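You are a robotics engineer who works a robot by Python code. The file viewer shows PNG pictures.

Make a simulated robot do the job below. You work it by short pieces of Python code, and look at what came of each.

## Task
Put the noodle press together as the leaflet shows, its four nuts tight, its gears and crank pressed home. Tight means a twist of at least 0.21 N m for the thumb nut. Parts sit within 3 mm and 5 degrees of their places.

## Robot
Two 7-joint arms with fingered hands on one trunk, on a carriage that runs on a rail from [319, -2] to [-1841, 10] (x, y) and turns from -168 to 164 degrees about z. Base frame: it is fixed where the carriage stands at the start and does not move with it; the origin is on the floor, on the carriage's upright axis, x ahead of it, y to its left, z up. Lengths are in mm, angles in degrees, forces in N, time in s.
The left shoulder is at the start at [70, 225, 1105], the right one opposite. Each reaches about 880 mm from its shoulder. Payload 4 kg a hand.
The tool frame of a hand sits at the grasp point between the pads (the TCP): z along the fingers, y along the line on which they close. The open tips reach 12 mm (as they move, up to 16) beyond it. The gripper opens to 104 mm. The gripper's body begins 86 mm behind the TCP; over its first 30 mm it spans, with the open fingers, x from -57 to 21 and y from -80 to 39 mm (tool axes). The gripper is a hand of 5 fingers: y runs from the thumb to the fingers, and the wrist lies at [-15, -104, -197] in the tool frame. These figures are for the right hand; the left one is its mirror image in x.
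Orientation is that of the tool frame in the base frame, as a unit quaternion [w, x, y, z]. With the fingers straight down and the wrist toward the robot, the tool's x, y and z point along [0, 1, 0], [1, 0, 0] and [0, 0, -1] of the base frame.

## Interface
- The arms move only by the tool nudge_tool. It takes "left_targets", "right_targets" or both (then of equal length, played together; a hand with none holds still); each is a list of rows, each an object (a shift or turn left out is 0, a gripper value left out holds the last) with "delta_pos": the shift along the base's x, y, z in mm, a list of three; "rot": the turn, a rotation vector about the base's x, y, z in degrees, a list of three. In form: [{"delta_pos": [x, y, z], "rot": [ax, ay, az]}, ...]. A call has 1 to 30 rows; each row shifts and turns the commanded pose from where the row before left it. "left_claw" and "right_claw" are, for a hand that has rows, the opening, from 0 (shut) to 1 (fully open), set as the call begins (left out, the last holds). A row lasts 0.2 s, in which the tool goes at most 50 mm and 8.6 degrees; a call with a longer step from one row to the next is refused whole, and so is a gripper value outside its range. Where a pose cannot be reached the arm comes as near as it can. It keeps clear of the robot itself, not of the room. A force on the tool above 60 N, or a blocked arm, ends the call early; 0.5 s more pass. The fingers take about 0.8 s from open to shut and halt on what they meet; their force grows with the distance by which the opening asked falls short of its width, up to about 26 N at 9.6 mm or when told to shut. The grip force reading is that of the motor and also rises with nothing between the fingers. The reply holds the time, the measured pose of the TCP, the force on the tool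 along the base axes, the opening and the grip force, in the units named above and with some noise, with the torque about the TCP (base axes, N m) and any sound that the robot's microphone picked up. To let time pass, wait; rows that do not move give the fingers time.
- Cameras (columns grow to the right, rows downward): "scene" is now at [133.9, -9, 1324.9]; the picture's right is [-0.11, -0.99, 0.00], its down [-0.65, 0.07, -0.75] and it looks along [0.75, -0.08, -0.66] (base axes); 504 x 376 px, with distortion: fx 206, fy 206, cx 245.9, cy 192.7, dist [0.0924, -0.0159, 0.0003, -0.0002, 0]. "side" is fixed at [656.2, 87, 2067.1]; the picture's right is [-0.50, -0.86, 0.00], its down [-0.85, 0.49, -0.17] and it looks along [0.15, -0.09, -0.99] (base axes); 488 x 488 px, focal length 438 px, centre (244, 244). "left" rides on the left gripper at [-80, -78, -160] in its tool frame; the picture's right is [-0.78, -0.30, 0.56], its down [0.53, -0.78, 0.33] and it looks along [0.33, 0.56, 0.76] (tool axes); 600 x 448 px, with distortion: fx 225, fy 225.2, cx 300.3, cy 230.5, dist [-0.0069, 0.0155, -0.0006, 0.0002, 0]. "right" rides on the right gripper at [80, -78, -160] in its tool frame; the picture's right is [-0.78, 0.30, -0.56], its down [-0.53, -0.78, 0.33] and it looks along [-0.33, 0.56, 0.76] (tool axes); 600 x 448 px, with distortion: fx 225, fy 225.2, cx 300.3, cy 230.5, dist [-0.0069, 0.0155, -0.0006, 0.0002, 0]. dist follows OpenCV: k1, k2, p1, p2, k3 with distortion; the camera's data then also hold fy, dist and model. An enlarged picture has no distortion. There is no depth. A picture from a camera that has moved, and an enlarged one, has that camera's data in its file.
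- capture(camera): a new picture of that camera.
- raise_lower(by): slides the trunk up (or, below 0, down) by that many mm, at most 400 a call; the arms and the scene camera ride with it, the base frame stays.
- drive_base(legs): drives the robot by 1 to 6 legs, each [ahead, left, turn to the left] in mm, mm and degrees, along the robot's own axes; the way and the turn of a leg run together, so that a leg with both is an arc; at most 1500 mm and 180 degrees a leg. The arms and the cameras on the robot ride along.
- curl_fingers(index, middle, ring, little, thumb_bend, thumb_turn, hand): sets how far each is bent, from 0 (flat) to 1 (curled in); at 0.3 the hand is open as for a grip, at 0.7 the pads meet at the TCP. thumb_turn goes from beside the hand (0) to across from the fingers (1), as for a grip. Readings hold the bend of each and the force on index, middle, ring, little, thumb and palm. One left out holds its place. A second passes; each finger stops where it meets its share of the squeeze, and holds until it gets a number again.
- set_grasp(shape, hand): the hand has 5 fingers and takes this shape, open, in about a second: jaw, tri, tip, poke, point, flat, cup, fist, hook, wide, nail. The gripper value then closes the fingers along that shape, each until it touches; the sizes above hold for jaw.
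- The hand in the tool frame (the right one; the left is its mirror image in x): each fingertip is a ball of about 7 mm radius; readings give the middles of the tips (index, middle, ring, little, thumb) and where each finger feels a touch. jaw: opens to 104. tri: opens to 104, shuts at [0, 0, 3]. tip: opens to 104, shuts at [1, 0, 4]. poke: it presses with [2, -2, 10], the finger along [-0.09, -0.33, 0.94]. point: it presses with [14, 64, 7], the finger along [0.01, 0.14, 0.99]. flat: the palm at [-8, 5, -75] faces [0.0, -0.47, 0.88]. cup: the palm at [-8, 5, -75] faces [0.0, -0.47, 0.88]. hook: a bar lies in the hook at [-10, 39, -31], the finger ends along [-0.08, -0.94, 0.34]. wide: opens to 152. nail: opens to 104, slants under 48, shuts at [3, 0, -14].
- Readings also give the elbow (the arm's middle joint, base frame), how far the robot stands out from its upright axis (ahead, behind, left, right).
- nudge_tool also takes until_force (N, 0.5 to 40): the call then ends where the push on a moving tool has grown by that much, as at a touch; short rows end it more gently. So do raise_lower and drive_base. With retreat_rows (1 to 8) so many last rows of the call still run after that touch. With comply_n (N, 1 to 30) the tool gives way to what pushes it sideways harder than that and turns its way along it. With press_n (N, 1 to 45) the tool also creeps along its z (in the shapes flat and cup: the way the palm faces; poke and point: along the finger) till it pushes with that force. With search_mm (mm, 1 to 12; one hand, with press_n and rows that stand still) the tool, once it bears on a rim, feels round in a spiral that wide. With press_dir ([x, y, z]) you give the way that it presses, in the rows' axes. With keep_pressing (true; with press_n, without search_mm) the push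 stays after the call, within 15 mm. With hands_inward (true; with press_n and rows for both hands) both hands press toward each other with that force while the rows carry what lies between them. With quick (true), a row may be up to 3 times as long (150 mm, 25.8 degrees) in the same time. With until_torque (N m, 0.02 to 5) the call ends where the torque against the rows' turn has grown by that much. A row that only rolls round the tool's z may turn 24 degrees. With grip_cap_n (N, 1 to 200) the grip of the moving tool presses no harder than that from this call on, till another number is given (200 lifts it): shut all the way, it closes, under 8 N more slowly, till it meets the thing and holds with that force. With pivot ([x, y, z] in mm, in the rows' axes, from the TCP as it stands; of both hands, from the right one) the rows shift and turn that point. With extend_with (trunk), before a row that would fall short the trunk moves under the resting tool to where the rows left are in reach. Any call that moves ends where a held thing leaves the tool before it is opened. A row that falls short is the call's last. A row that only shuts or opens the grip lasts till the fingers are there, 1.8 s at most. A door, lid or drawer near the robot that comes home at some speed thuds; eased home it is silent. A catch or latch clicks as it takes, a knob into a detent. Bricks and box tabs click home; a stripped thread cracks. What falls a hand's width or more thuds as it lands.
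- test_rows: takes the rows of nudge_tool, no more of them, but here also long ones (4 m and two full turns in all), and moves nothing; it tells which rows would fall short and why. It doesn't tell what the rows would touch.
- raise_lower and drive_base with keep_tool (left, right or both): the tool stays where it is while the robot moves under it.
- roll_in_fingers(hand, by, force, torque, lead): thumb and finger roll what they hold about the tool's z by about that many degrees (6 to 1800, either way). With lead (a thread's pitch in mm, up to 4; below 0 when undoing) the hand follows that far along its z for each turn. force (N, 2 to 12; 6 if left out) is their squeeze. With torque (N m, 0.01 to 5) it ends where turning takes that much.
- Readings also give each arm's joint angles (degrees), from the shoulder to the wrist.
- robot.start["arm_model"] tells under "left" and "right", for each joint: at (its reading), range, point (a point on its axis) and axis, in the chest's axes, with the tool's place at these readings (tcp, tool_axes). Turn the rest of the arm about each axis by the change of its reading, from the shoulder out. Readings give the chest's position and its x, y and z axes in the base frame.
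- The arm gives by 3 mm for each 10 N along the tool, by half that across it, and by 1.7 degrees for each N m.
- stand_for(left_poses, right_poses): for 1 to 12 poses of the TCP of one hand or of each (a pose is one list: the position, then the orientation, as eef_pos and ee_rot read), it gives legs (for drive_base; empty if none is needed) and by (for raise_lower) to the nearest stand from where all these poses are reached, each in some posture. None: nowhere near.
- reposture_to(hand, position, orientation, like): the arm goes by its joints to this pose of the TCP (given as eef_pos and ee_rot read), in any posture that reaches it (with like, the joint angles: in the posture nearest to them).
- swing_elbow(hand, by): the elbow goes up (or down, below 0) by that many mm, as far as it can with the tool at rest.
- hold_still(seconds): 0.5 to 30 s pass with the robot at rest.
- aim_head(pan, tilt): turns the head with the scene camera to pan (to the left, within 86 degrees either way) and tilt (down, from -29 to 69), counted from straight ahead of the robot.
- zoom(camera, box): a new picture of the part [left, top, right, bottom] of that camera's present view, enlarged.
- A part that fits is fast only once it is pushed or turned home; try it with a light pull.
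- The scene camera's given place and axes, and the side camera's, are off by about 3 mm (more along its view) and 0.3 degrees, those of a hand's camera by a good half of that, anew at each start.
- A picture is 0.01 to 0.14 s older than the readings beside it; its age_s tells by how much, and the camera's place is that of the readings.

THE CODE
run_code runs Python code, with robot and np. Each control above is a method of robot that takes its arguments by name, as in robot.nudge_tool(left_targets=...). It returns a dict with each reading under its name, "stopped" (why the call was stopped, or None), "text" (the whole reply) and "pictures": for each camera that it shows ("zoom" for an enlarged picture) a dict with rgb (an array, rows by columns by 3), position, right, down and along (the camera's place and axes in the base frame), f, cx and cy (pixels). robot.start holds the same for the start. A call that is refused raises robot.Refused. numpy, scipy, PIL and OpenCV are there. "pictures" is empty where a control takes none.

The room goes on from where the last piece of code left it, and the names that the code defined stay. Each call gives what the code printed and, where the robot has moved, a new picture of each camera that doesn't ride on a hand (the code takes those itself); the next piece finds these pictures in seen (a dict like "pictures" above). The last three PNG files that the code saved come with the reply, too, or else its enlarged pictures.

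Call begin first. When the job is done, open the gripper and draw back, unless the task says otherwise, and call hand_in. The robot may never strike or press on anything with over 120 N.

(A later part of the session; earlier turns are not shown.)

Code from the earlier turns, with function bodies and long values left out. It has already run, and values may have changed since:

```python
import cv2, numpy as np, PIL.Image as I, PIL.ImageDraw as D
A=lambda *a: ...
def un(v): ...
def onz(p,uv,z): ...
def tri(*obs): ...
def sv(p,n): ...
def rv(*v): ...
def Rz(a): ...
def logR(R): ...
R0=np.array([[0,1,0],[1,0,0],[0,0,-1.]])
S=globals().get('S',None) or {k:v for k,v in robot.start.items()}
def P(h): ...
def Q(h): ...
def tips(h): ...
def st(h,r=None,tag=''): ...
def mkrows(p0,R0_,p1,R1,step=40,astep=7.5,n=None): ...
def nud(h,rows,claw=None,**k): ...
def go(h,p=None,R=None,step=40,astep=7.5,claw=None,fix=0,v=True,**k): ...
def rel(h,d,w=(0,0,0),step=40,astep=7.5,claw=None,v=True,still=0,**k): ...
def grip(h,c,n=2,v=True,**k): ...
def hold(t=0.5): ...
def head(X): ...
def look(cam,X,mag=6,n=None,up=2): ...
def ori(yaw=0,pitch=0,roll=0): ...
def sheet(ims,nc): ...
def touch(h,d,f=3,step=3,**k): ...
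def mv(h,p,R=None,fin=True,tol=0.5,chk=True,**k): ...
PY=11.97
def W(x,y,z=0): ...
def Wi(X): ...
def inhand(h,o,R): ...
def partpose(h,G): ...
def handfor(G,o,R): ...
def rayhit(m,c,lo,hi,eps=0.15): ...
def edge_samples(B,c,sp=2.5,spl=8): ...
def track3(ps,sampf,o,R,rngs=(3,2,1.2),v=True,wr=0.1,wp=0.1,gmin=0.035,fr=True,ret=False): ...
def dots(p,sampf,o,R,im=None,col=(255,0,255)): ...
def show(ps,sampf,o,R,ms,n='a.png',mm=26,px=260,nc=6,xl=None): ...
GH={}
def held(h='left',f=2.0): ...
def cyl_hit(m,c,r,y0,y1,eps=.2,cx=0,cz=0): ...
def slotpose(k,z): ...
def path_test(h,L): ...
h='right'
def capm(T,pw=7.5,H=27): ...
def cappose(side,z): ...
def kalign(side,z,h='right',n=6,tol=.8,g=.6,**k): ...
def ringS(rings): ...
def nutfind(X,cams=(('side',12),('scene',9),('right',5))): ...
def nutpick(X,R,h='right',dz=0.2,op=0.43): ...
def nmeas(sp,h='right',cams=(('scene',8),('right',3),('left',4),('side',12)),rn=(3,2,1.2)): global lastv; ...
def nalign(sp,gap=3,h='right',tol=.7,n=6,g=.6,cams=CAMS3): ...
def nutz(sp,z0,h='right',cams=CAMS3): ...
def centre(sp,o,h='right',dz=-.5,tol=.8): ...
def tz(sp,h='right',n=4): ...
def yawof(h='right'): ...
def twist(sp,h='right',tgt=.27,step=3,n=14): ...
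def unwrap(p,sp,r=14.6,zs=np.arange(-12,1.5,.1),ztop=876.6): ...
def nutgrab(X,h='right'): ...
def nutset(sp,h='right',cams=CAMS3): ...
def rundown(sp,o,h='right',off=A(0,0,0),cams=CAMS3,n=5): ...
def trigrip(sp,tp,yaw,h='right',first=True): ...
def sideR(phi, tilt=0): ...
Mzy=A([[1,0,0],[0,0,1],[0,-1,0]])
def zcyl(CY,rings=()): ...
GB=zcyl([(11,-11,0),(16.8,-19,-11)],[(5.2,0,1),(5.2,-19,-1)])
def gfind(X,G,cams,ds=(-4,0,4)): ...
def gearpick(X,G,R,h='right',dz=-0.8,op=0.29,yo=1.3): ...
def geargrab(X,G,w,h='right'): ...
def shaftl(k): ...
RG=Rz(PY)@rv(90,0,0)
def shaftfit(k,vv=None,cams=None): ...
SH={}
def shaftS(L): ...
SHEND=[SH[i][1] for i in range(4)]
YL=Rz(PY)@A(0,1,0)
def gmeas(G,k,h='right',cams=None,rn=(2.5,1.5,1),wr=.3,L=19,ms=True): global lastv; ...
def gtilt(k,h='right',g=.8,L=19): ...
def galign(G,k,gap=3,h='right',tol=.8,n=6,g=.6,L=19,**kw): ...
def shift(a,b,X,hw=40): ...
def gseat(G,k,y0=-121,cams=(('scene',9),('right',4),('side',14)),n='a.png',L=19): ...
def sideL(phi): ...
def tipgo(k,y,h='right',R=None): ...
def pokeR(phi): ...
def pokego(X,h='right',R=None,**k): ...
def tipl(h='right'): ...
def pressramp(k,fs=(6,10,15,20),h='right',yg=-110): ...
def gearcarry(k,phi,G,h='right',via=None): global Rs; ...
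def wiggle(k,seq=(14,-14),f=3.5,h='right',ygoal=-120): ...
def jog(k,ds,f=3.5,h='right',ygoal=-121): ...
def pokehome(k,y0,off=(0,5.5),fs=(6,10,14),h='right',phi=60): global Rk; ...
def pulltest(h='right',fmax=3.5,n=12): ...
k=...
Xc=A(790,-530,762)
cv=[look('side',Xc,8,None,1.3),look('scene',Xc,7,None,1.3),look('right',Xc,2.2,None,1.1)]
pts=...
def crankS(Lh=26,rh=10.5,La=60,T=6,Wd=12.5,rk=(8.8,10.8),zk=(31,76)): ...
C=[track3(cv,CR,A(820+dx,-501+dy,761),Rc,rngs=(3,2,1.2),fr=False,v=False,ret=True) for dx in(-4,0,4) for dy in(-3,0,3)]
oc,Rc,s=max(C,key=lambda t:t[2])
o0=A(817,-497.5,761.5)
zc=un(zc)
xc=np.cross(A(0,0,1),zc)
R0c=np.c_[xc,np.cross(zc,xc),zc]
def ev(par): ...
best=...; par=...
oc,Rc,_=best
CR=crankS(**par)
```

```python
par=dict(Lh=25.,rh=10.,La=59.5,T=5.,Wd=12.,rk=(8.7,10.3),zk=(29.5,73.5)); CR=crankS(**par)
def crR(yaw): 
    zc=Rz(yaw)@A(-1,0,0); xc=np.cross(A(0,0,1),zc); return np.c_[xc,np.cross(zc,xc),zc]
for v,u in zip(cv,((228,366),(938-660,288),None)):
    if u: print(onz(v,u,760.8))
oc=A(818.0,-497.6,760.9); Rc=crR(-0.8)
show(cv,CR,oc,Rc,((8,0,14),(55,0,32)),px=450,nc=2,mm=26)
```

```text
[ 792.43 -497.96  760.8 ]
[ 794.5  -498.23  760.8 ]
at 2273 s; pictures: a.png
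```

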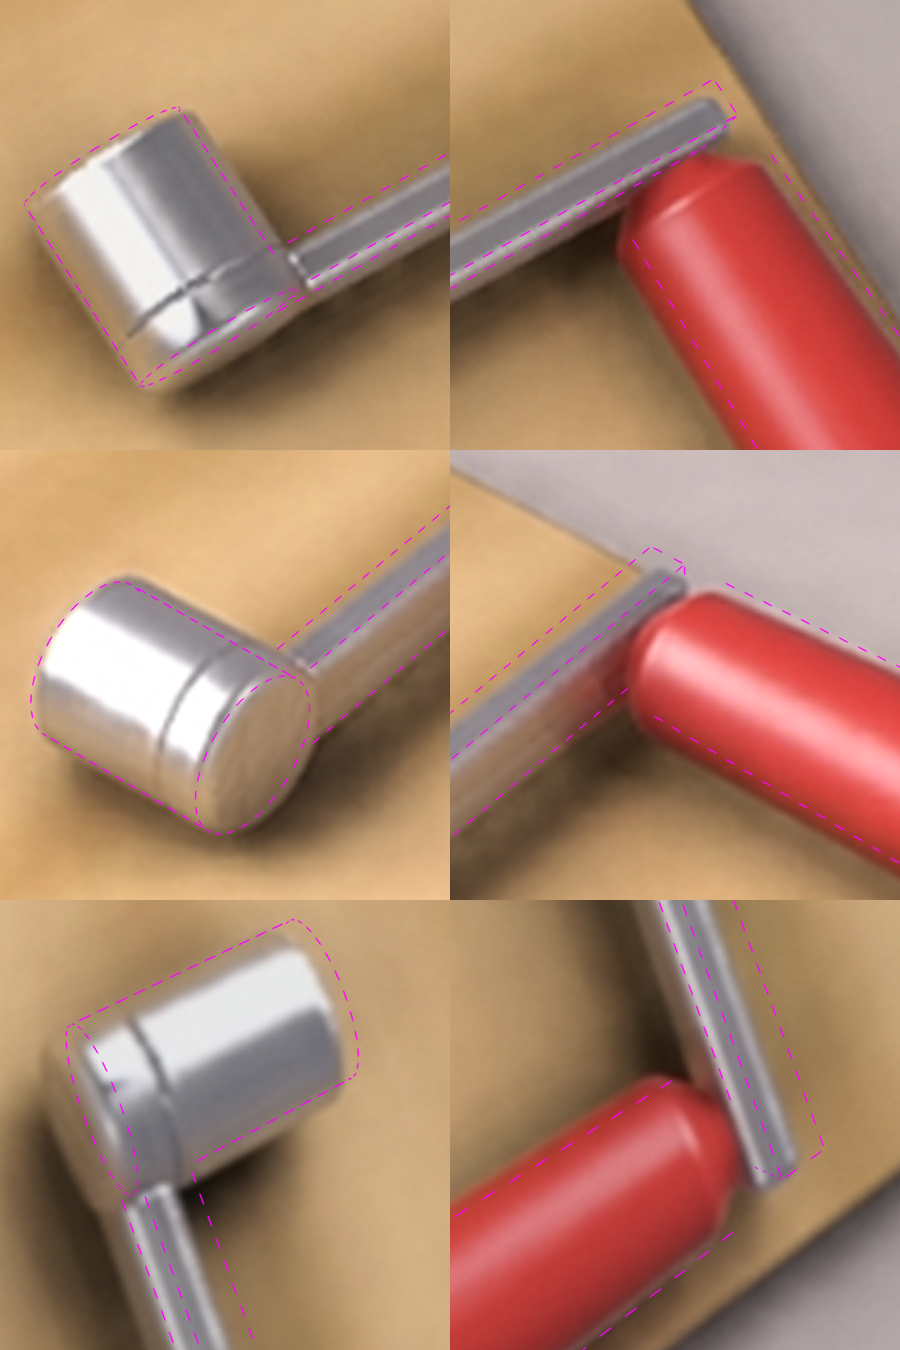

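```python
par=dict(Lh=25.,rh=10.4,La=58.,T=5.,Wd=11.5,rk=(8.7,10.3),zk=(29.5,73.5)); CR=crankS(**par)
oc=A(816.6,-498.0,761); Rc=crR(-0.8); Rc=rv(Rc[:,2]*-1.2)@Rc; print(Rc)
Rn=ori(-0.8,9)
gp=oc+Rc@A(32,0,22.5); print(gp)
pp=gp+A(0,0,1.0)-Rn@A(0,0,3.3)
path_test(h,[(pp+A(0,0,60),Rn),(pp,Rn),(pp+A(0,0,130),Rn),(A(880,-330,900),ori(60,9)),(W(78,-200,90),ori(102,9)),(W(78,-146,76),ori(102,9))])
mv(h,pp+A(0,0,60),Rn,fin=False,claw=.19)
mv(h,pp+A(0,0,24),Rn,step=15,tol=.8); hold(.6)
print(tips(h)[[0,1,4]])
vv=[look('scene',gp,7,None,1.3),look('right',gp,2.5,None,1.1)]
show(vv,CR,oc,Rc,((28,0,22),),px=700,nc=2,mm=45)
```

```text
[[-0.01 -0.   -1.  ]
 [-1.   -0.02  0.01]
 [-0.02  1.   -0.  ]]
[ 793.66 -529.68  760.33]
every row is in reach
go err 2.6/0.4 r p [ 792.5 -527.6  826.1] rot [ 0.   -9.41 -0.89] F [-0.3  0.8 -0.4] T [0.06, -0.02, -0.01] gap 20.3 ff [0.0, 0.0, 0.1, 0.0, 0.1, 0.0]  
fine 5 err [-2.04  0.37 -0.39]/0.18 r p [ 791.1 -529.3  788.2] rot [-0.24 -9.   -0.81] F [0.6 1.1 0.3] T [-0.02, -0.01, 0.01] gap 20.3 ff [0.1, 0.0, 0.0, 0.1, 0.1, 0.0]  
[[ 808.83 -520.76  786.21]
 [ 808.46 -538.56  786.34]
 [ 773.98 -528.47  782.45]]
at 2279 s; pictures: scene, side, a.png
```

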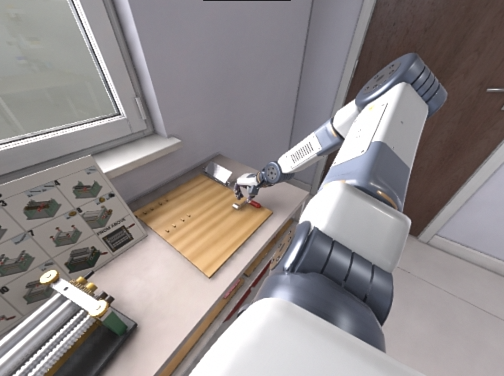

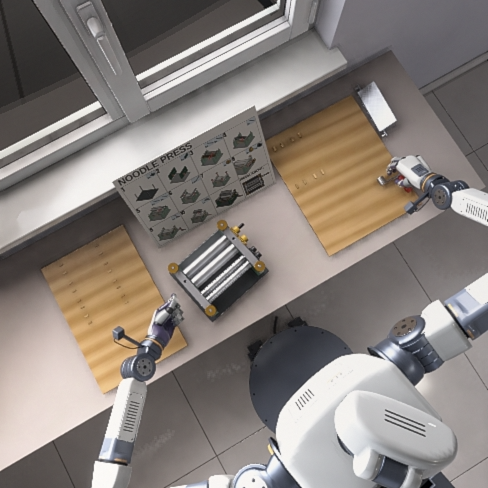

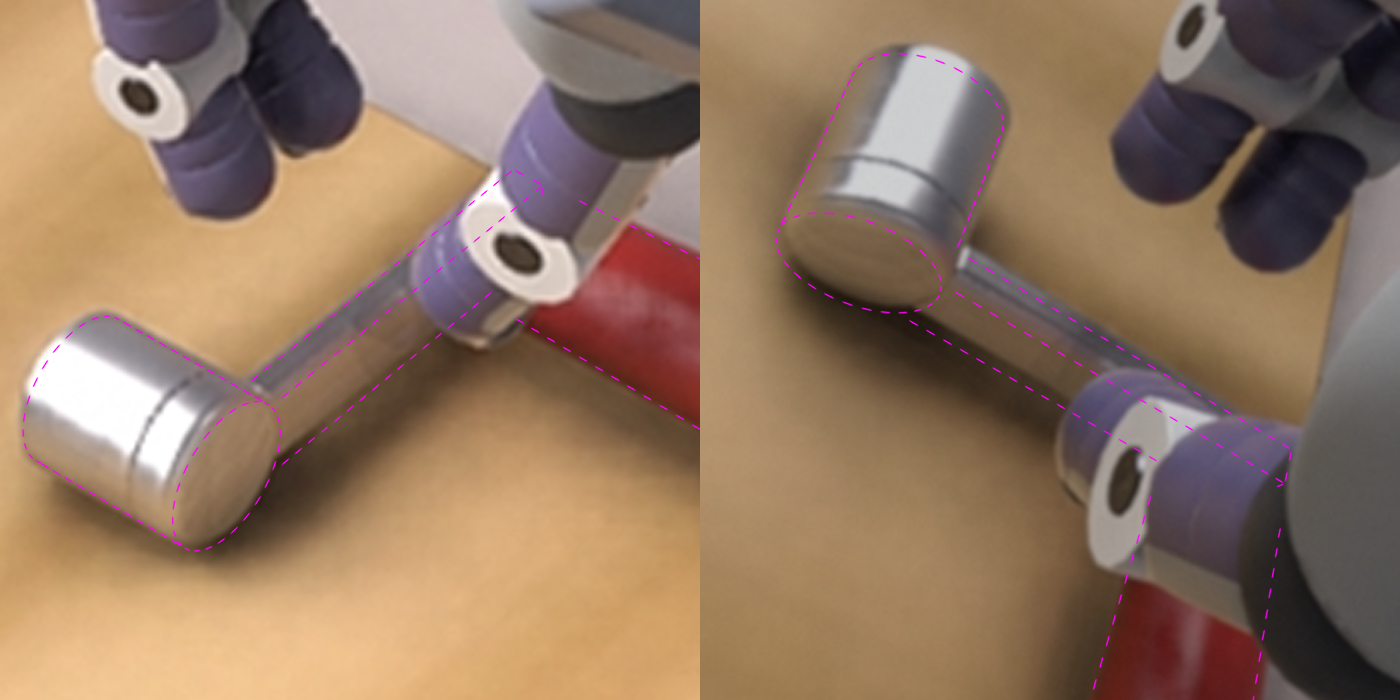

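```python
def crankS(Lh=26,rh=10.4,La=58,z0=20.2,z1=25.3,Wd=11.5,rk=(8.7,10.3),zk=(30.5,74.5)):
    def f(c):
        m,d=zcyl([(rh,0.3,Lh-.3)],[(5.2,0,-1)])(c)
        m2,d2=edge_samples([((rh,-Wd/2,z0),(La+6,Wd/2,z1))],c,2.5,2.5); k=~((m2[:,0]<rh+.5)); m2,d2=m2[k],d2[k]
        cc=c-A(La,0,0); a0=np.arctan2(cc[1],cc[0]); rho=np.hypot(cc[0],cc[1]); m3=[];d3=[]
        for t in np.linspace(.04,.96,16):
            r=rk[0]+(rk[1]-rk[0])*t; z=zk[0]+(zk[1]-zk[0])*t
            if rho>r*1.1:
                for s in(-1,1):
                    an=a0+s*np.arccos(r/rho); m3.append((La+r*np.cos(an),r*np.sin(an),z)); d3.append((0,0,1))
        M_=np.r_[m,m2,A(m3).reshape(-1,3)]; D_=np.r_[d,d2,A(d3).reshape(-1,3)]
        ok=~cyl_hit(M_@Mzy.T,Mzy@c,rh,0.3,Lh-.3,.3)&~cyl_hit(M_@Mzy.T,Mzy@c,rk[0],Lh+2,zk[1]+10,.4,La,0)&~rayhit(M_,c,(0,-Wd/2,z0),(La+6,Wd/2,z1),.3)
        return M_[ok],D_[ok]
    return f
CR=crankS(); oc=A(817.7,-498.0,761.2)
gp=oc+Rc@A(32,0,22.7); pp=gp+A(0,0,1.3)-Rn@A(0,0,3.3)
grip(h,0.13,n=3)
r=touch(h,pp-P(h),f=2.5,step=3); hold(.5); centre(pp,pp,h,dz=0,tol=.9); print(tips(h)[[0,1,4]],gp,S['right_finger forces'])
vv=[look('scene',gp,7,None,1.3),look('right',gp,2.5,None,1.1)]
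show(vv,CR,oc,Rc,((28,0,22),),px=700,nc=2,mm=45)
```

```text
grip r p [ 791.1 -529.3  788.1] rot [-0.24 -9.   -0.81] F ('mean', [0.02, 0.02, -0.22]) T [0.03, -0.02, -0.02] gap 12.3 ff [0.1, 0.0, 0.0, 0.0, 0.1, 0.0]  
touch r p [ 796.1 -529.6  765.7] rot [-0.24 -8.84 -0.81] F [ 0.2 -0.1  0.5] T [-0.01, 0.02, 0.0] gap 12.3 ff [0.1, 0.0, 0.1, 0.0, 0.3, 0.1] STOP stopped in row 8 (right hand): the force on the tool changed by as much as was asked; the commanded pose now lies on the row's line, as far along as the tool got 
centre err [-0.74 -0.33 -0.39]
[[ 807.83 -522.71  763.11]
 [ 807.73 -539.12  762.28]
 [ 779.31 -530.02  759.04]] [ 794.56 -529.67  760.53] [0.0, 0.1, 0.0, 0.1, 1.8, 0.1]
at 2287 s; pictures: scene, side, a.png
```

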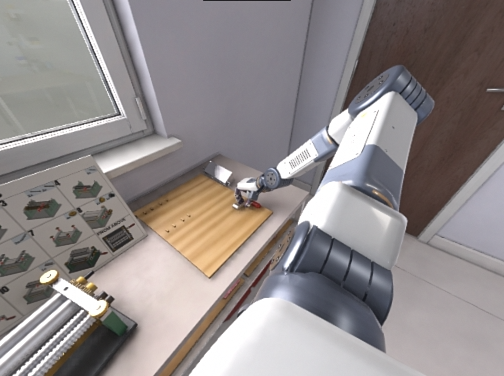

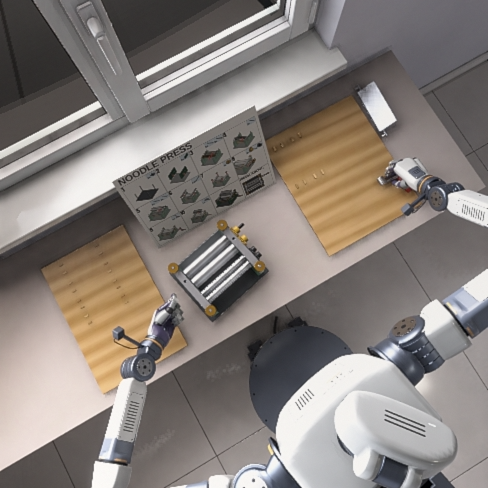

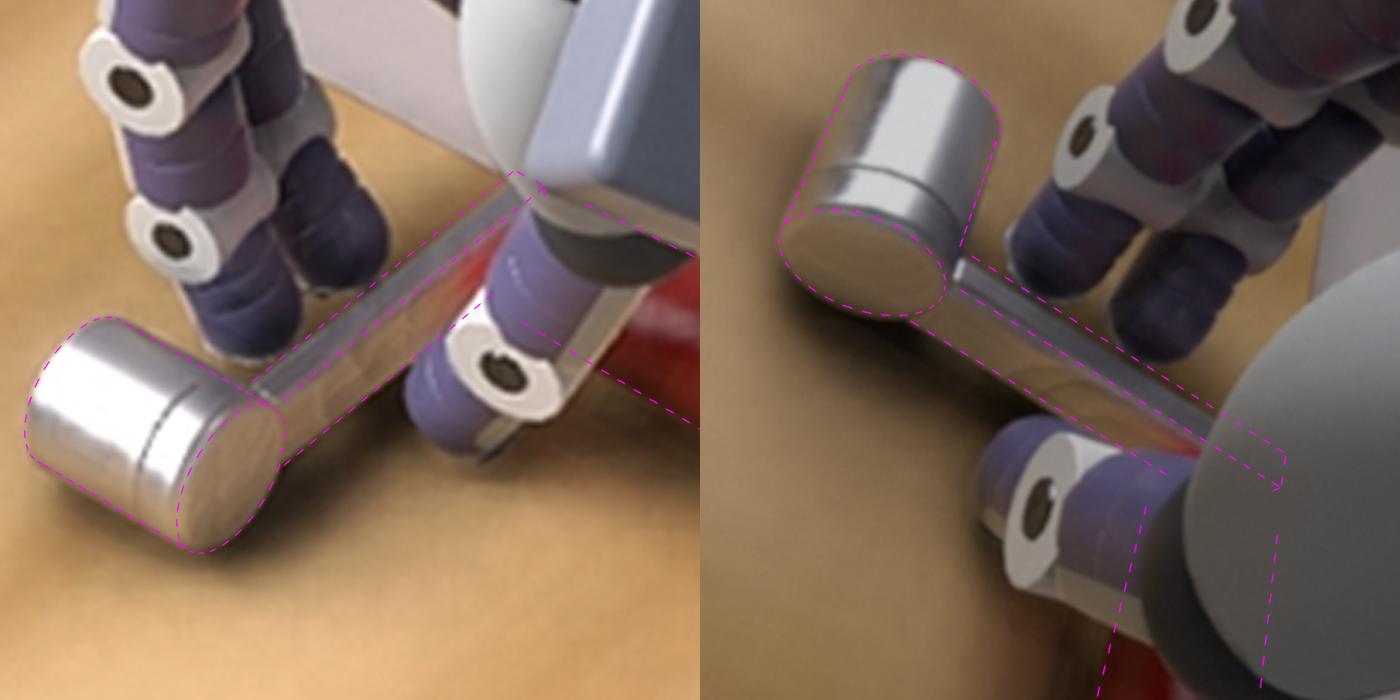

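```python
Rn=ori(-0.8,3); pp=gp+A(0,0,0.8)-Rn@A(0,0,3.3)
go(h,pp,Rn,astep=2); hold(.5); centre(pp,pp,h,dz=0,tol=.9); print(tips(h)[[0,1,4]],gp,S['right_finger forces'])
grip(h,0.0,n=7,grip_cap_n=4); print(tips(h)[[0,1,4]],S['right_touch'])
grip(h,0.0,n=4,grip_cap_n=16); print(tips(h)[[0,1,4]],S['right_touch'])
held(h)
vv=[look('scene',gp,7,None,1.3),look('right',gp,2.5,None,1.1)]
show(vv,CR,oc,Rc,((28,0,22),),px=700,nc=2,mm=45)
```

```text
go err 0.9/0.6 r p [ 795.  -529.8  765.2] rot [ 0.24 -3.48 -0.81] F [-0.3  0.1  0. ] T [-0.02, 0.02, -0.01] gap 14.1 ff [0.1, 0.0, 0.1, 0.0, 0.0, 0.0]  
centre err [ 0.62 -0.33  0.77]
[[ 809.31 -522.69  762.49]
 [ 809.13 -539.08  761.52]
 [ 780.53 -529.98  761.11]] [ 794.56 -529.67  760.53] [0.0, 0.1, 0.1, 0.0, 0.0, 0.0]
grip r p [ 794.4 -529.4  764.7] rot [ 0.24 -3.48 -0.81] F ('mean', [0.43, 0.02, 0.41]) T [-0.04, -0.01, -0.01] gap 0.3 ff [2.9, 2.8, 0.0, 0.0, 5.3, 0.0]  
[[ 801.68 -520.68  760.77]
 [ 800.85 -538.07  760.45]
 [ 783.45 -529.23  760.33]] [[8.8, 0.6, 4.0], [-8.6, 0.8, 4.0], None, None, [0.5, -4.6, 4.2]]
grip r p [ 794.2 -529.5  764.5] rot [ 0.24 -3.48 -0.81] F ('mean', [0.15, 0.25, 0.1]) T [-0.01, -0.01, -0.02] gap 0.3 ff [7.7, 7.7, 0.0, 0.0, 15.6, 0.0]  
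[[ 799.5  -520.55  760.15]
 [ 799.65 -538.86  760.09]
 [ 784.27 -528.75  761.49]] [[9.5, 1.2, 3.9], [-9.0, 1.4, 3.4], None, None, [0.2, -5.1, 4.5]]
at 2292 s; pictures: scene, side, a.png
```

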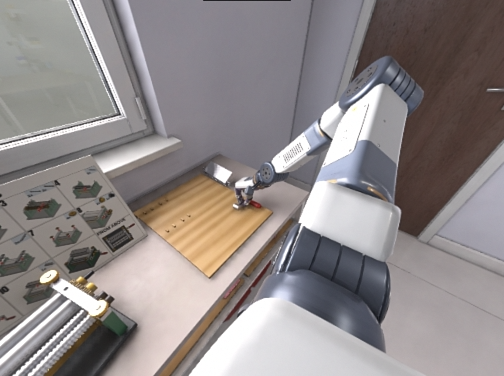

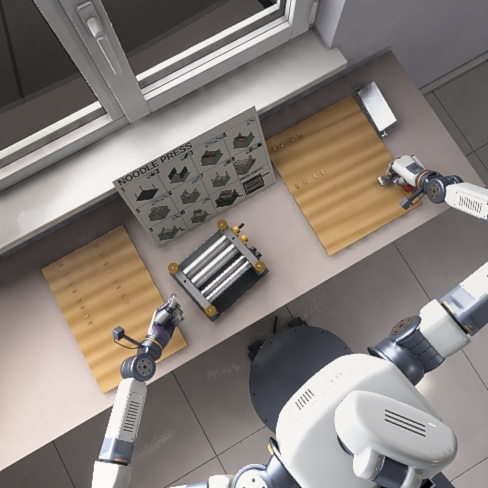

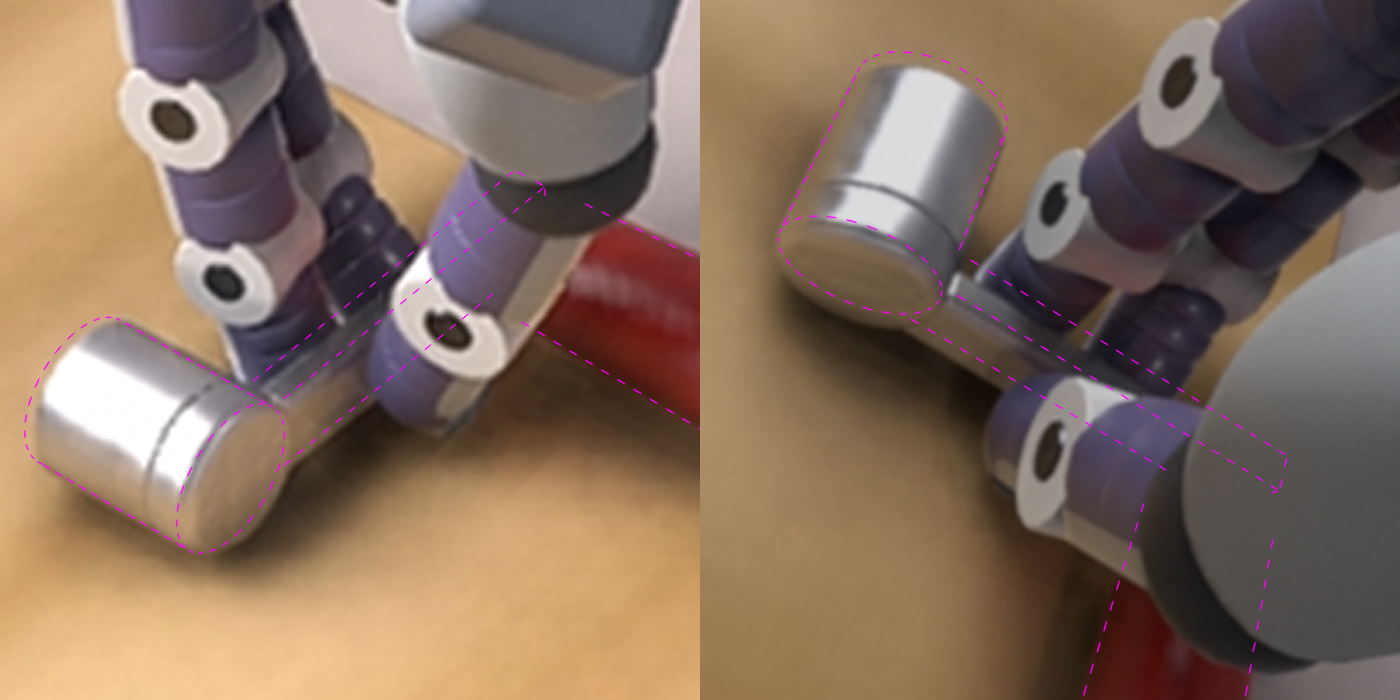

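```python
GH[h]=inhand(h,oc+A(-2,0,0),Rc)
r=rel(h,(0,0,24),step=6); r=hold(1.5); st(h,r); held(h)
def crmeas(cams,h='right',wr=.1,rn=(3,2,1.2),ms=((20,0,20),),xl=None,mm=45):
    global lastv
    o0,R0_=partpose(h,GH[h]); lastv=[look(c,o0+R0_@A(25,0,25),m,None,1) for c,m in cams]
    C=[track3(lastv,CR,o0+R0_@A(d),R0_,rngs=rn,fr=True,wr=wr,gmin=.03,v=False,ret=True) for d in [(0,0,0),(1.5,0,0),(-1.5,0,0),(0,1.5,0),(0,-1.5,0),(0,0,1.5),(0,0,-1.5)]]
    o,R,s=max(C,key=lambda t:t[2]); GH[h]=inhand(h,o,R)
    print(' t',S['t'],'score %.2f'%s,'o',o,'axis',R[:,2]*57.3,'inhand',GH[h][0],logR(GH[h][1]))
    show(lastv,CR,o,R,ms,px=500,nc=4,mm=mm,xl=xl); return o,R
o,R=crmeas((('scene',7),('right',2.2),('side',8)))
```

```text
rel r p [ 794.3 -529.9  788.4] rot [ 0.24 -3.48 -0.81] F [-0.7 -0.9 -0.4] T [-0.01, 0.02, -0.02] gap 0.3 ff [7.7, 7.5, 0.1, 0.0, 15.3, 0.0]  
 r p [ 794.3 -530.   787.9] rot [ 0.24 -3.48 -0.81] F ('mean', [-0.08, 0.05, -0.82]) T [-0.05, 0.0, -0.01] gap 0.3 ff [7.7, 7.4, 0.1, 0.0, 15.2, 0.1]  
 t 2294.8 score 0.48 o [ 816.17 -498.79  784.36] axis [-57.29   0.55   1.16] inhand [31.5  21.17  4.98] [   3.61 -130.5   120.3 ]
at 2295 s; pictures: scene, side, a.png
```

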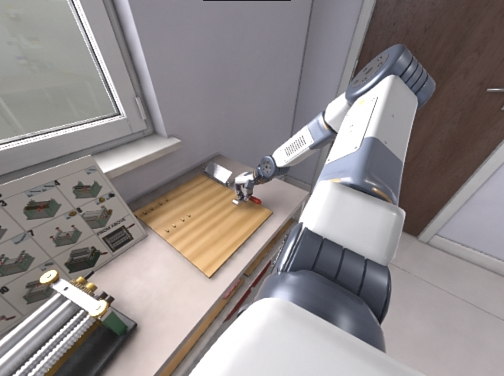

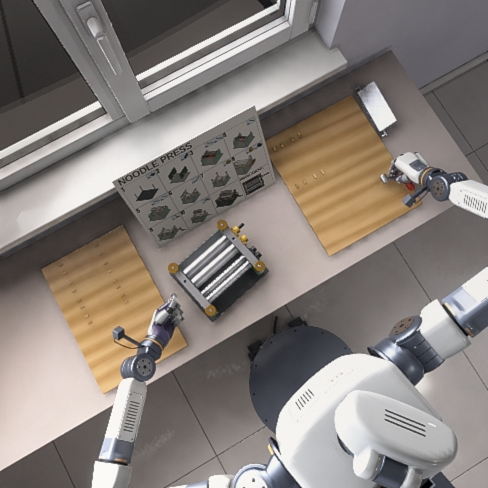

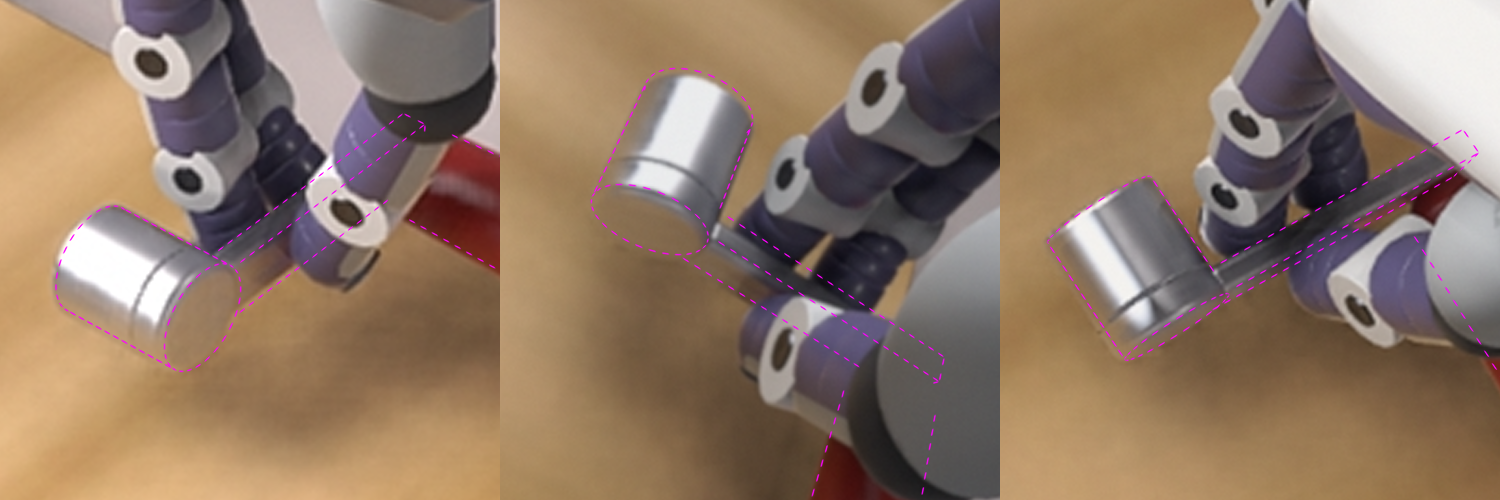

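```python
def crpose(gap,th=-15):
    x=A(np.cos(np.radians(th)),0,-np.sin(np.radians(th))); z=A(0,-1,0)
    return W(SH[3][0],SH[3][1]-gap,SH[3][2]),Rz(PY)@np.c_[x,np.cross(z,x),z]
k=3
hp,hR=handfor(GH[h],*crpose(25)); hp2,_=handfor(GH[h],*crpose(-18))
L=[(P(h)+A(0,0,110),Q(h)),(A(850,-330,900),ori(60,4)),(hp-YL*40+A(0,0,50),hR),(hp,hR),(hp2,hR)]
path_test(h,L); print(hp,Wi(hp),logR(hR@R0.T))
for p,R in L[:3]: mv(h,p,R,fin=False,astep=5,step=30); held(h)
mv(h,hp,hR,fin=False,step=12); held(h); head(W(50,-150,73.5)); hold(.8)
Xs=W(SH[3][0],SH[3][1],SH[3][2]); vv=[look(c,Xs,m,None,1) for c,m in (('scene',9),('side',12),('right',3))]
oo,RR=track3(vv,zcyl([(4.85,-20,-1.5)],[(3.6,0,1)]),Xs,RG,rngs=(2.5,1.5,1),wr=3,gmin=.03); print(Wi(oo)-SH[3])
CC3=(('scene',7),('right',2.2),('side',8))
o,R=crmeas(CC3,xl=shaftl(3),ms=((12,0,5),)); print(Wi(o)-SH[3],Rz(-PY)@R[:,2]*57.3)
sv(sheet([v['rgb'] for v in lastv],3),'b.png')
```

```text
every row is in reach
[925.83 -88.74 841.86] [  75.35 -188.48   86.46] [ -9.13 -19.72 101.43]
go err 1.4/0.5 r p [ 794.9 -530.2  899.1] rot [ 0.08 -3.   -0.81] F [-0.2  1.2 -0.4] T [0.01, -0.04, 0.0] gap 0.3 ff [7.8, 7.5, 0.1, 0.0, 15.3, 0.0]  
go err 1.9/0.6 r p [ 850.3 -331.4  901.2] rot [ 2.29 -3.31 60.4 ] F [-0.7  0.7 -0.9] T [0.0, 0.02, 0.01] gap 0.3 ff [8.7, 7.8, 0.1, 0.0, 16.4, 0.1]  
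go err 5.5/0.3 r p [ 932.4 -123.8  888.6] rot [ -9.23 -20.05 101.38] F [-0.3  0.6 -1.4] T [0.05, -0.01, 0.03] gap 0.3 ff [8.8, 7.6, 0.1, 0.0, 16.5, 0.1]  
go err 3.1/0.3 r p [928.2 -90.1 843.4] rot [ -9.14 -19.95 101.16] F [ 0.4  0.  -1.1] T [0.03, 0.03, 0.02] gap 0.3 ff [8.9, 7.5, 0.0, 0.0, 16.4, 0.1]  
trk n [35, 43, 52] mad 0.40 score 0.43
[ 0.63 -1.43 -0.34]
 t 2305.5 score 0.39 o [894.76 -77.27 831.02] axis [  6.93 -56.7    4.58] inhand [32.61 18.91  3.83] [   9.78 -137.09  113.93]
[  0.76 -28.98   2.16] [ -4.98 -56.9    4.58]
at 2306 s; pictures: scene, side, a.png, b.png
```

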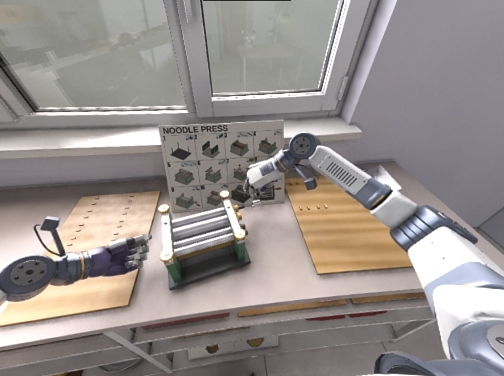

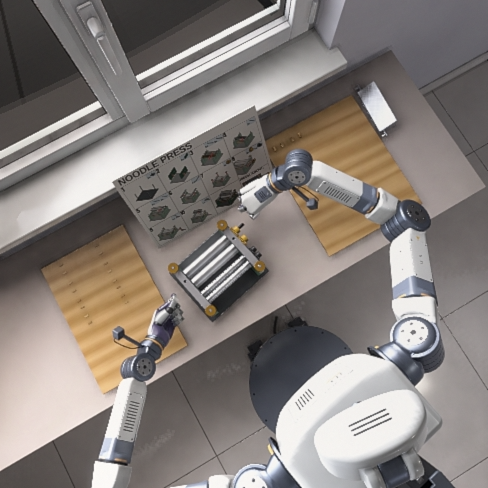

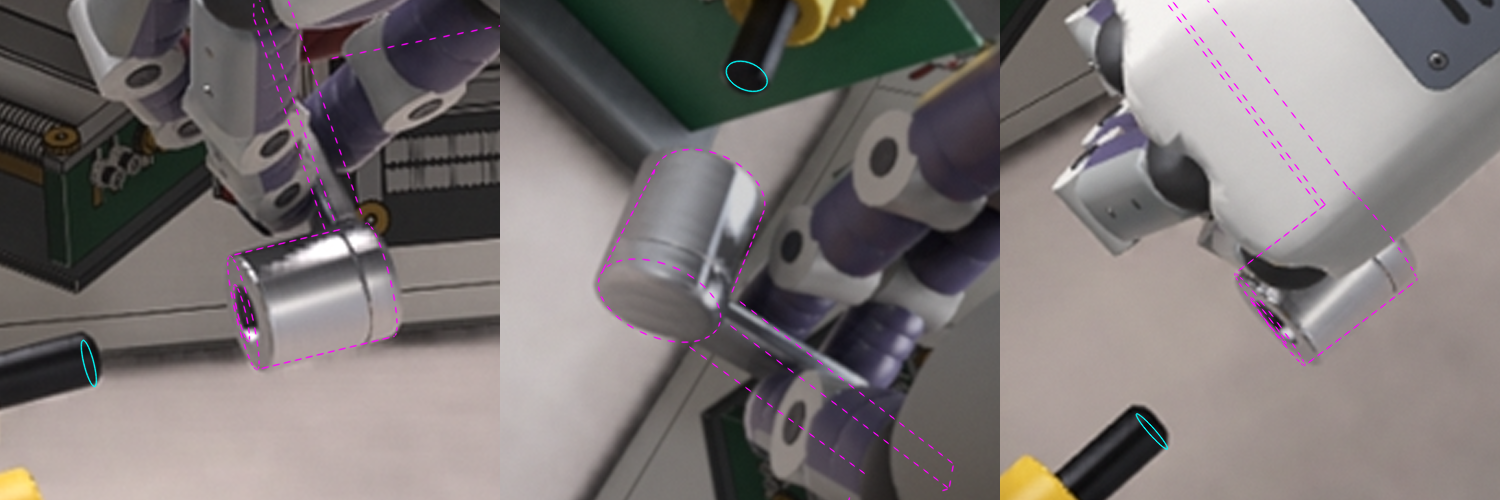

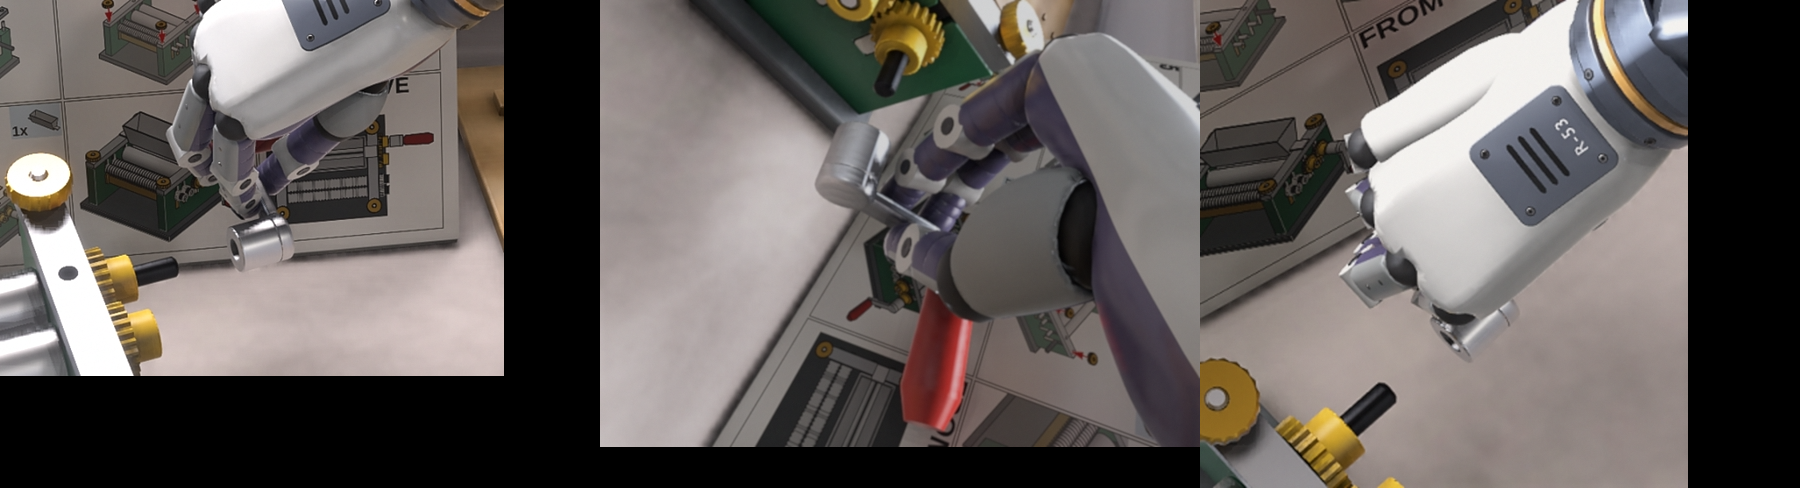

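```python
def crankS2(c):
    m,d=CR(c)
    # add the handle's end cone
    cc=c-A(58,0,0); a0=np.arctan2(cc[1],cc[0]); rho=np.hypot(cc[0],cc[1]); m3=[];d3=[]
    for t in np.linspace(.1,.9,6):
        r=10.3+(6.2-10.3)*t; z=74.5+12*t
        for s in(-1,1):
            an=a0+s*np.arccos(r/rho); m3.append((58+r*np.cos(an),r*np.sin(an),z)); d3.append(un(A(-4.1*np.cos(an),-4.1*np.sin(an),12)))
    return np.r_[m,A(m3)],np.r_[d,A(d3)]
v=look('right',o+R@A(35,0,45),1.8,None,2)
sv(dots(v,crankS2,o,R),'a.png')
print(A(S['right_fingertips'])[[0,1,4]],S['right_touch'])
```

```text
[[11.   4.5  4. ]
 [-9.3  5.3  4.7]
 [ 1.1 -9.8  3.5]] [[9.8, 0.1, 4.0], [-8.5, 0.8, 4.1], None, None, [0.1, -5.8, 3.0]]
at 2306 s; pictures: a.png
```

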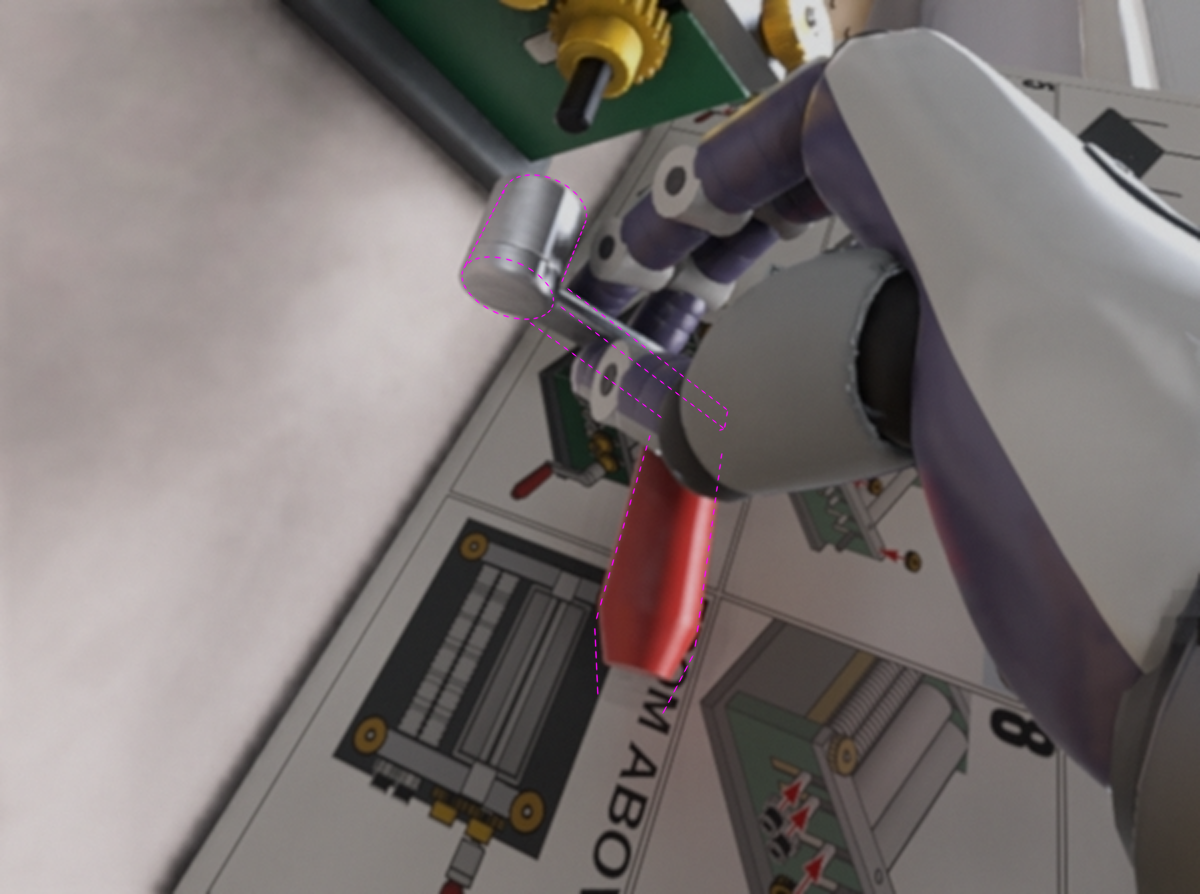

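```python
def crankS3(c):
    m,d=crankS2(c)
    mm,dd=ringS([(6.0,87)])(c); mm=mm+A(58,0,0)
    if c[2]<87:
        cc=un((c-A(58,0,87))*[1,1,0]); kk=((mm-A(58,0,87))@cc)>1.5; mm,dd=mm[kk],dd[kk]
    m=np.r_[m,mm]; d=np.r_[d,dd]
    return m,d
# check on the old pictures (crank lying)
show(cv[:2],crankS3,A(817.7,-498,761.2),Rc,((58,0,70),),'b.png',px=500,nc=2,mm=28)
def crankVis(c):
    m,d=crankS3(c)
    near=np.linalg.norm(c-A(30,0,22))<260
    if near: k=((m[:,0]<26)&(m[:,2]<27))|((m[:,0]<38)&(m[:,2]<27)&(m[:,1]>4))|(m[:,2]>48)
    else: k=np.ones(len(m),bool)
    return m[k],d[k]
def crmeas(cams=(('scene',6),('right',1.8),('side',8)),h='right',wr=.1,rn=(3,2,1.2),ms=((25,0,25),),mm=60,G0=None):
    global lastv
    o0,R0_=partpose(h,G0 or GH[h]); lastv=[look(c,o0+R0_@A(30,0,40),m,None,1.3) for c,m in cams]
    for v in lastv:
        if v['cam']==h: v['caps']=[]
    C=[track3(lastv,crankVis,o0+R0_@A(d),R0_,rngs=rn,fr=True,wr=wr,gmin=.03,v=False,ret=True) for d in [(0,0,0),(1.5,0,0),(-1.5,0,0),(0,1.5,0),(0,-1.5,0),(0,0,1.5),(0,0,-1.5)]]
    o,R,s=max(C,key=lambda t:t[2]); GH[h]=inhand(h,o,R); Rl=Rz(-PY)@R
    print(' t',S['t'],'score %.2f'%s,'o',Wi(o)-SH[3],'axis dx,dz',-Rl[[0,2],2]*57.3,'theta %.1f'%np.degrees(np.arctan2(-Rl[2,0],Rl[0,0])),'inhand',GH[h][0],[round(c[2],2) for c in C])
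    show(lastv,crankVis,o,R,ms,px=600,nc=4,mm=mm,xl=shaftl(3)); return o,R
SH[3]=SH[3]+A(.6,-1.2,-.2); SHEND[3]=SH[3][1]
G0=(A(31.5,20.5,4.5),rv(3.61,-130.5,120.3))
o,R=crmeas(G0=G0)
```

```text
t 2305.5 score 0.46 o [ -1.8  -27.84   3.6 ] axis dx,dz [-1.53  0.88] theta -14.2 inhand [34.07 18.99  2.04] [0.4, 0.28, 0.41, 0.46, 0.37, 0.46, 0.34]
at 2306 s; pictures: b.png, a.png
```

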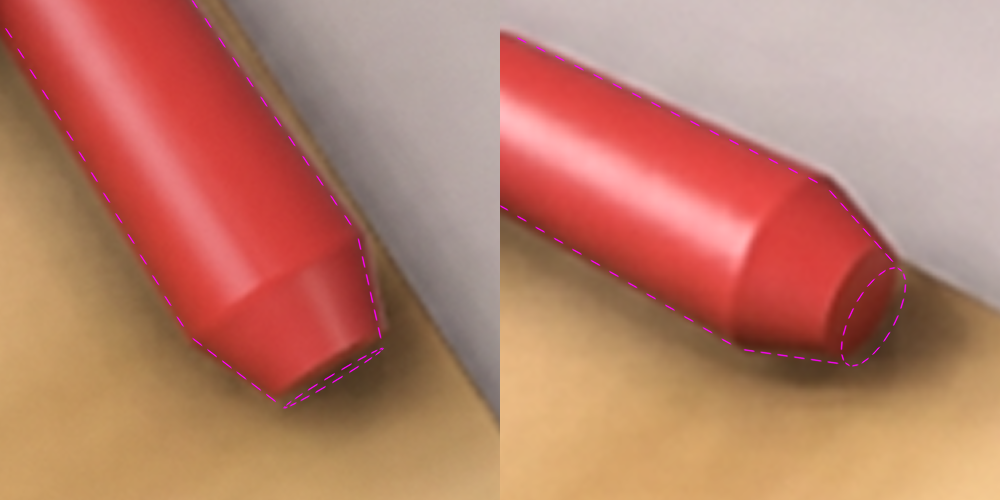

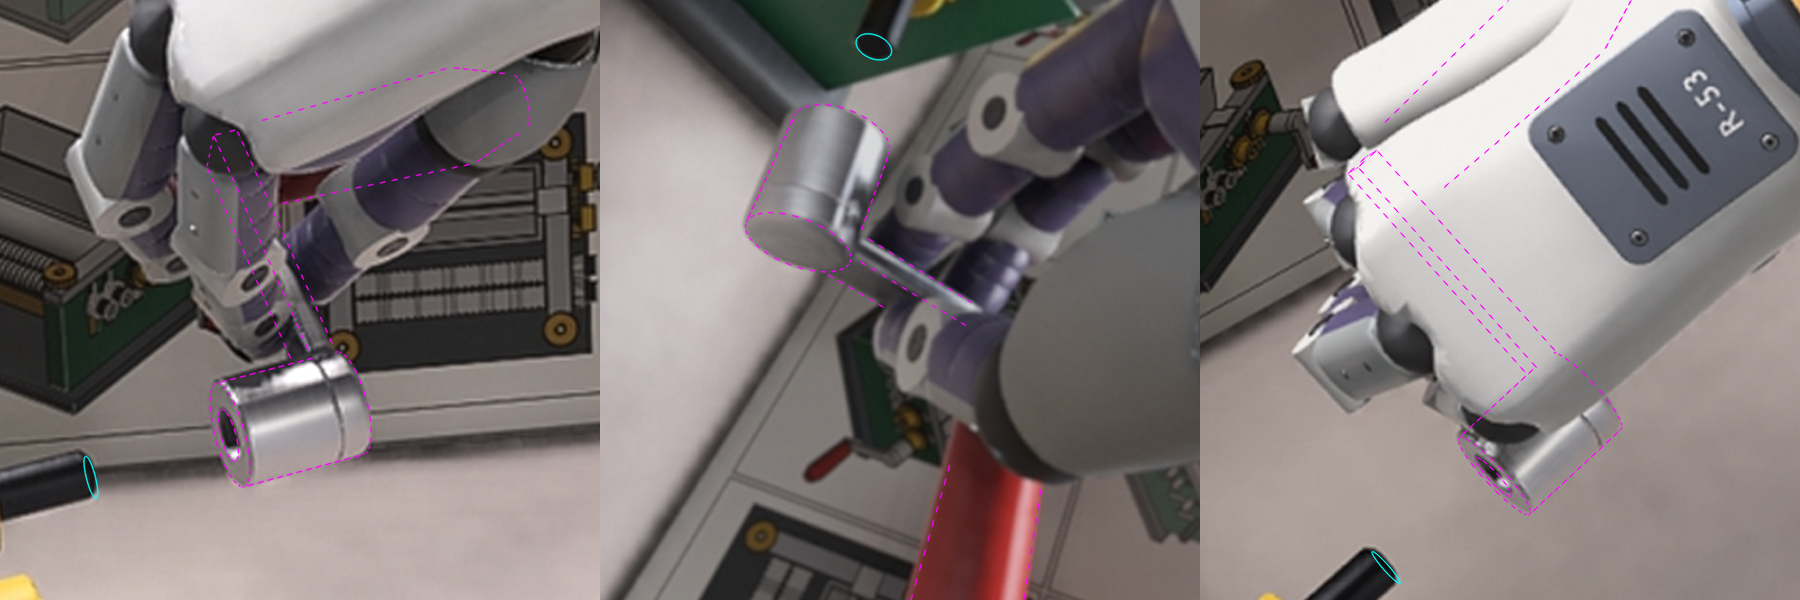

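```python
HUB=zcyl([(10.3,0.4,25.6)],[(5.3,0,-1)])
def hubmeas(cams=(('scene',9),('side',12)),h='right'):
    global lastv
    o0,R0_=partpose(h,GH[h]); lastv=[look(c,o0,m,None,1) for c,m in cams]
    for v in lastv: v['caps']=[]
    def S_(c):
        m,d=HUB(c)
        if np.linalg.norm(c)>900: kk=(m[:,0]<3)&(m[:,2]<20); return m[kk],d[kk]
        return m,d
    C=[track3(lastv,S_,o0+R0_@A(d),R0_,rngs=(2.5,1.5,1),fr=True,wr=1.,gmin=.03,v=False,ret=True) for d in [(0,0,0),(1.5,0,0),(-1.5,0,0),(0,1.5,0),(0,-1.5,0),(0,0,1.5),(0,0,-1.5)]]
    o,R,s=max(C,key=lambda t:t[2]); GH[h]=(inhand(h,o,R)[0],GH[h][1])
    print(' t',S['t'],'score %.2f'%s,'o',Wi(o)-SH[3],'inhand',GH[h][0])
    show(lastv,S_,o,R,((0,0,0),),px=600,nc=4,mm=28,xl=shaftl(3)); return o
o,R=partpose(h,GH[h]); w=np.degrees(np.cross(-R[:,2],YL)); dR=rv(w*.6)
nud(h,mkrows(A(0,0,0),np.eye(3),(o-P(h))-dR@(o-P(h)),dR,n=3)); hold(.8)
tgt=W(SH[3][0],SH[3][1]-3,SH[3][2])
for i in range(7):
    o=hubmeas(); held(h); e=tgt-o; el=Rz(-PY)@e
    if np.hypot(el[0],el[2])<.7 and abs(el[1])<2: print('ok'); break
    gg=1 if np.linalg.norm(e)>5 else .6
    nud(h,mkrows(A(0,0,0),np.eye(3),e*gg,np.eye(3),n=max(3,int(np.linalg.norm(e)/4)+1))); hold(1)
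```

```text
t 2307.2 score 0.39 o [ -0.13 -27.42   0.92] inhand [30.87 19.51  6.74]
 t 2310.2 score 0.69 o [-1.09 -1.45  4.6 ] inhand [32.49 20.95  2.95]
 t 2312.2 score 0.73 o [-0.36 -3.3   0.42] inhand [31.95 21.49  5.37]
ok
at 2312 s; pictures: scene, side, a.png
```

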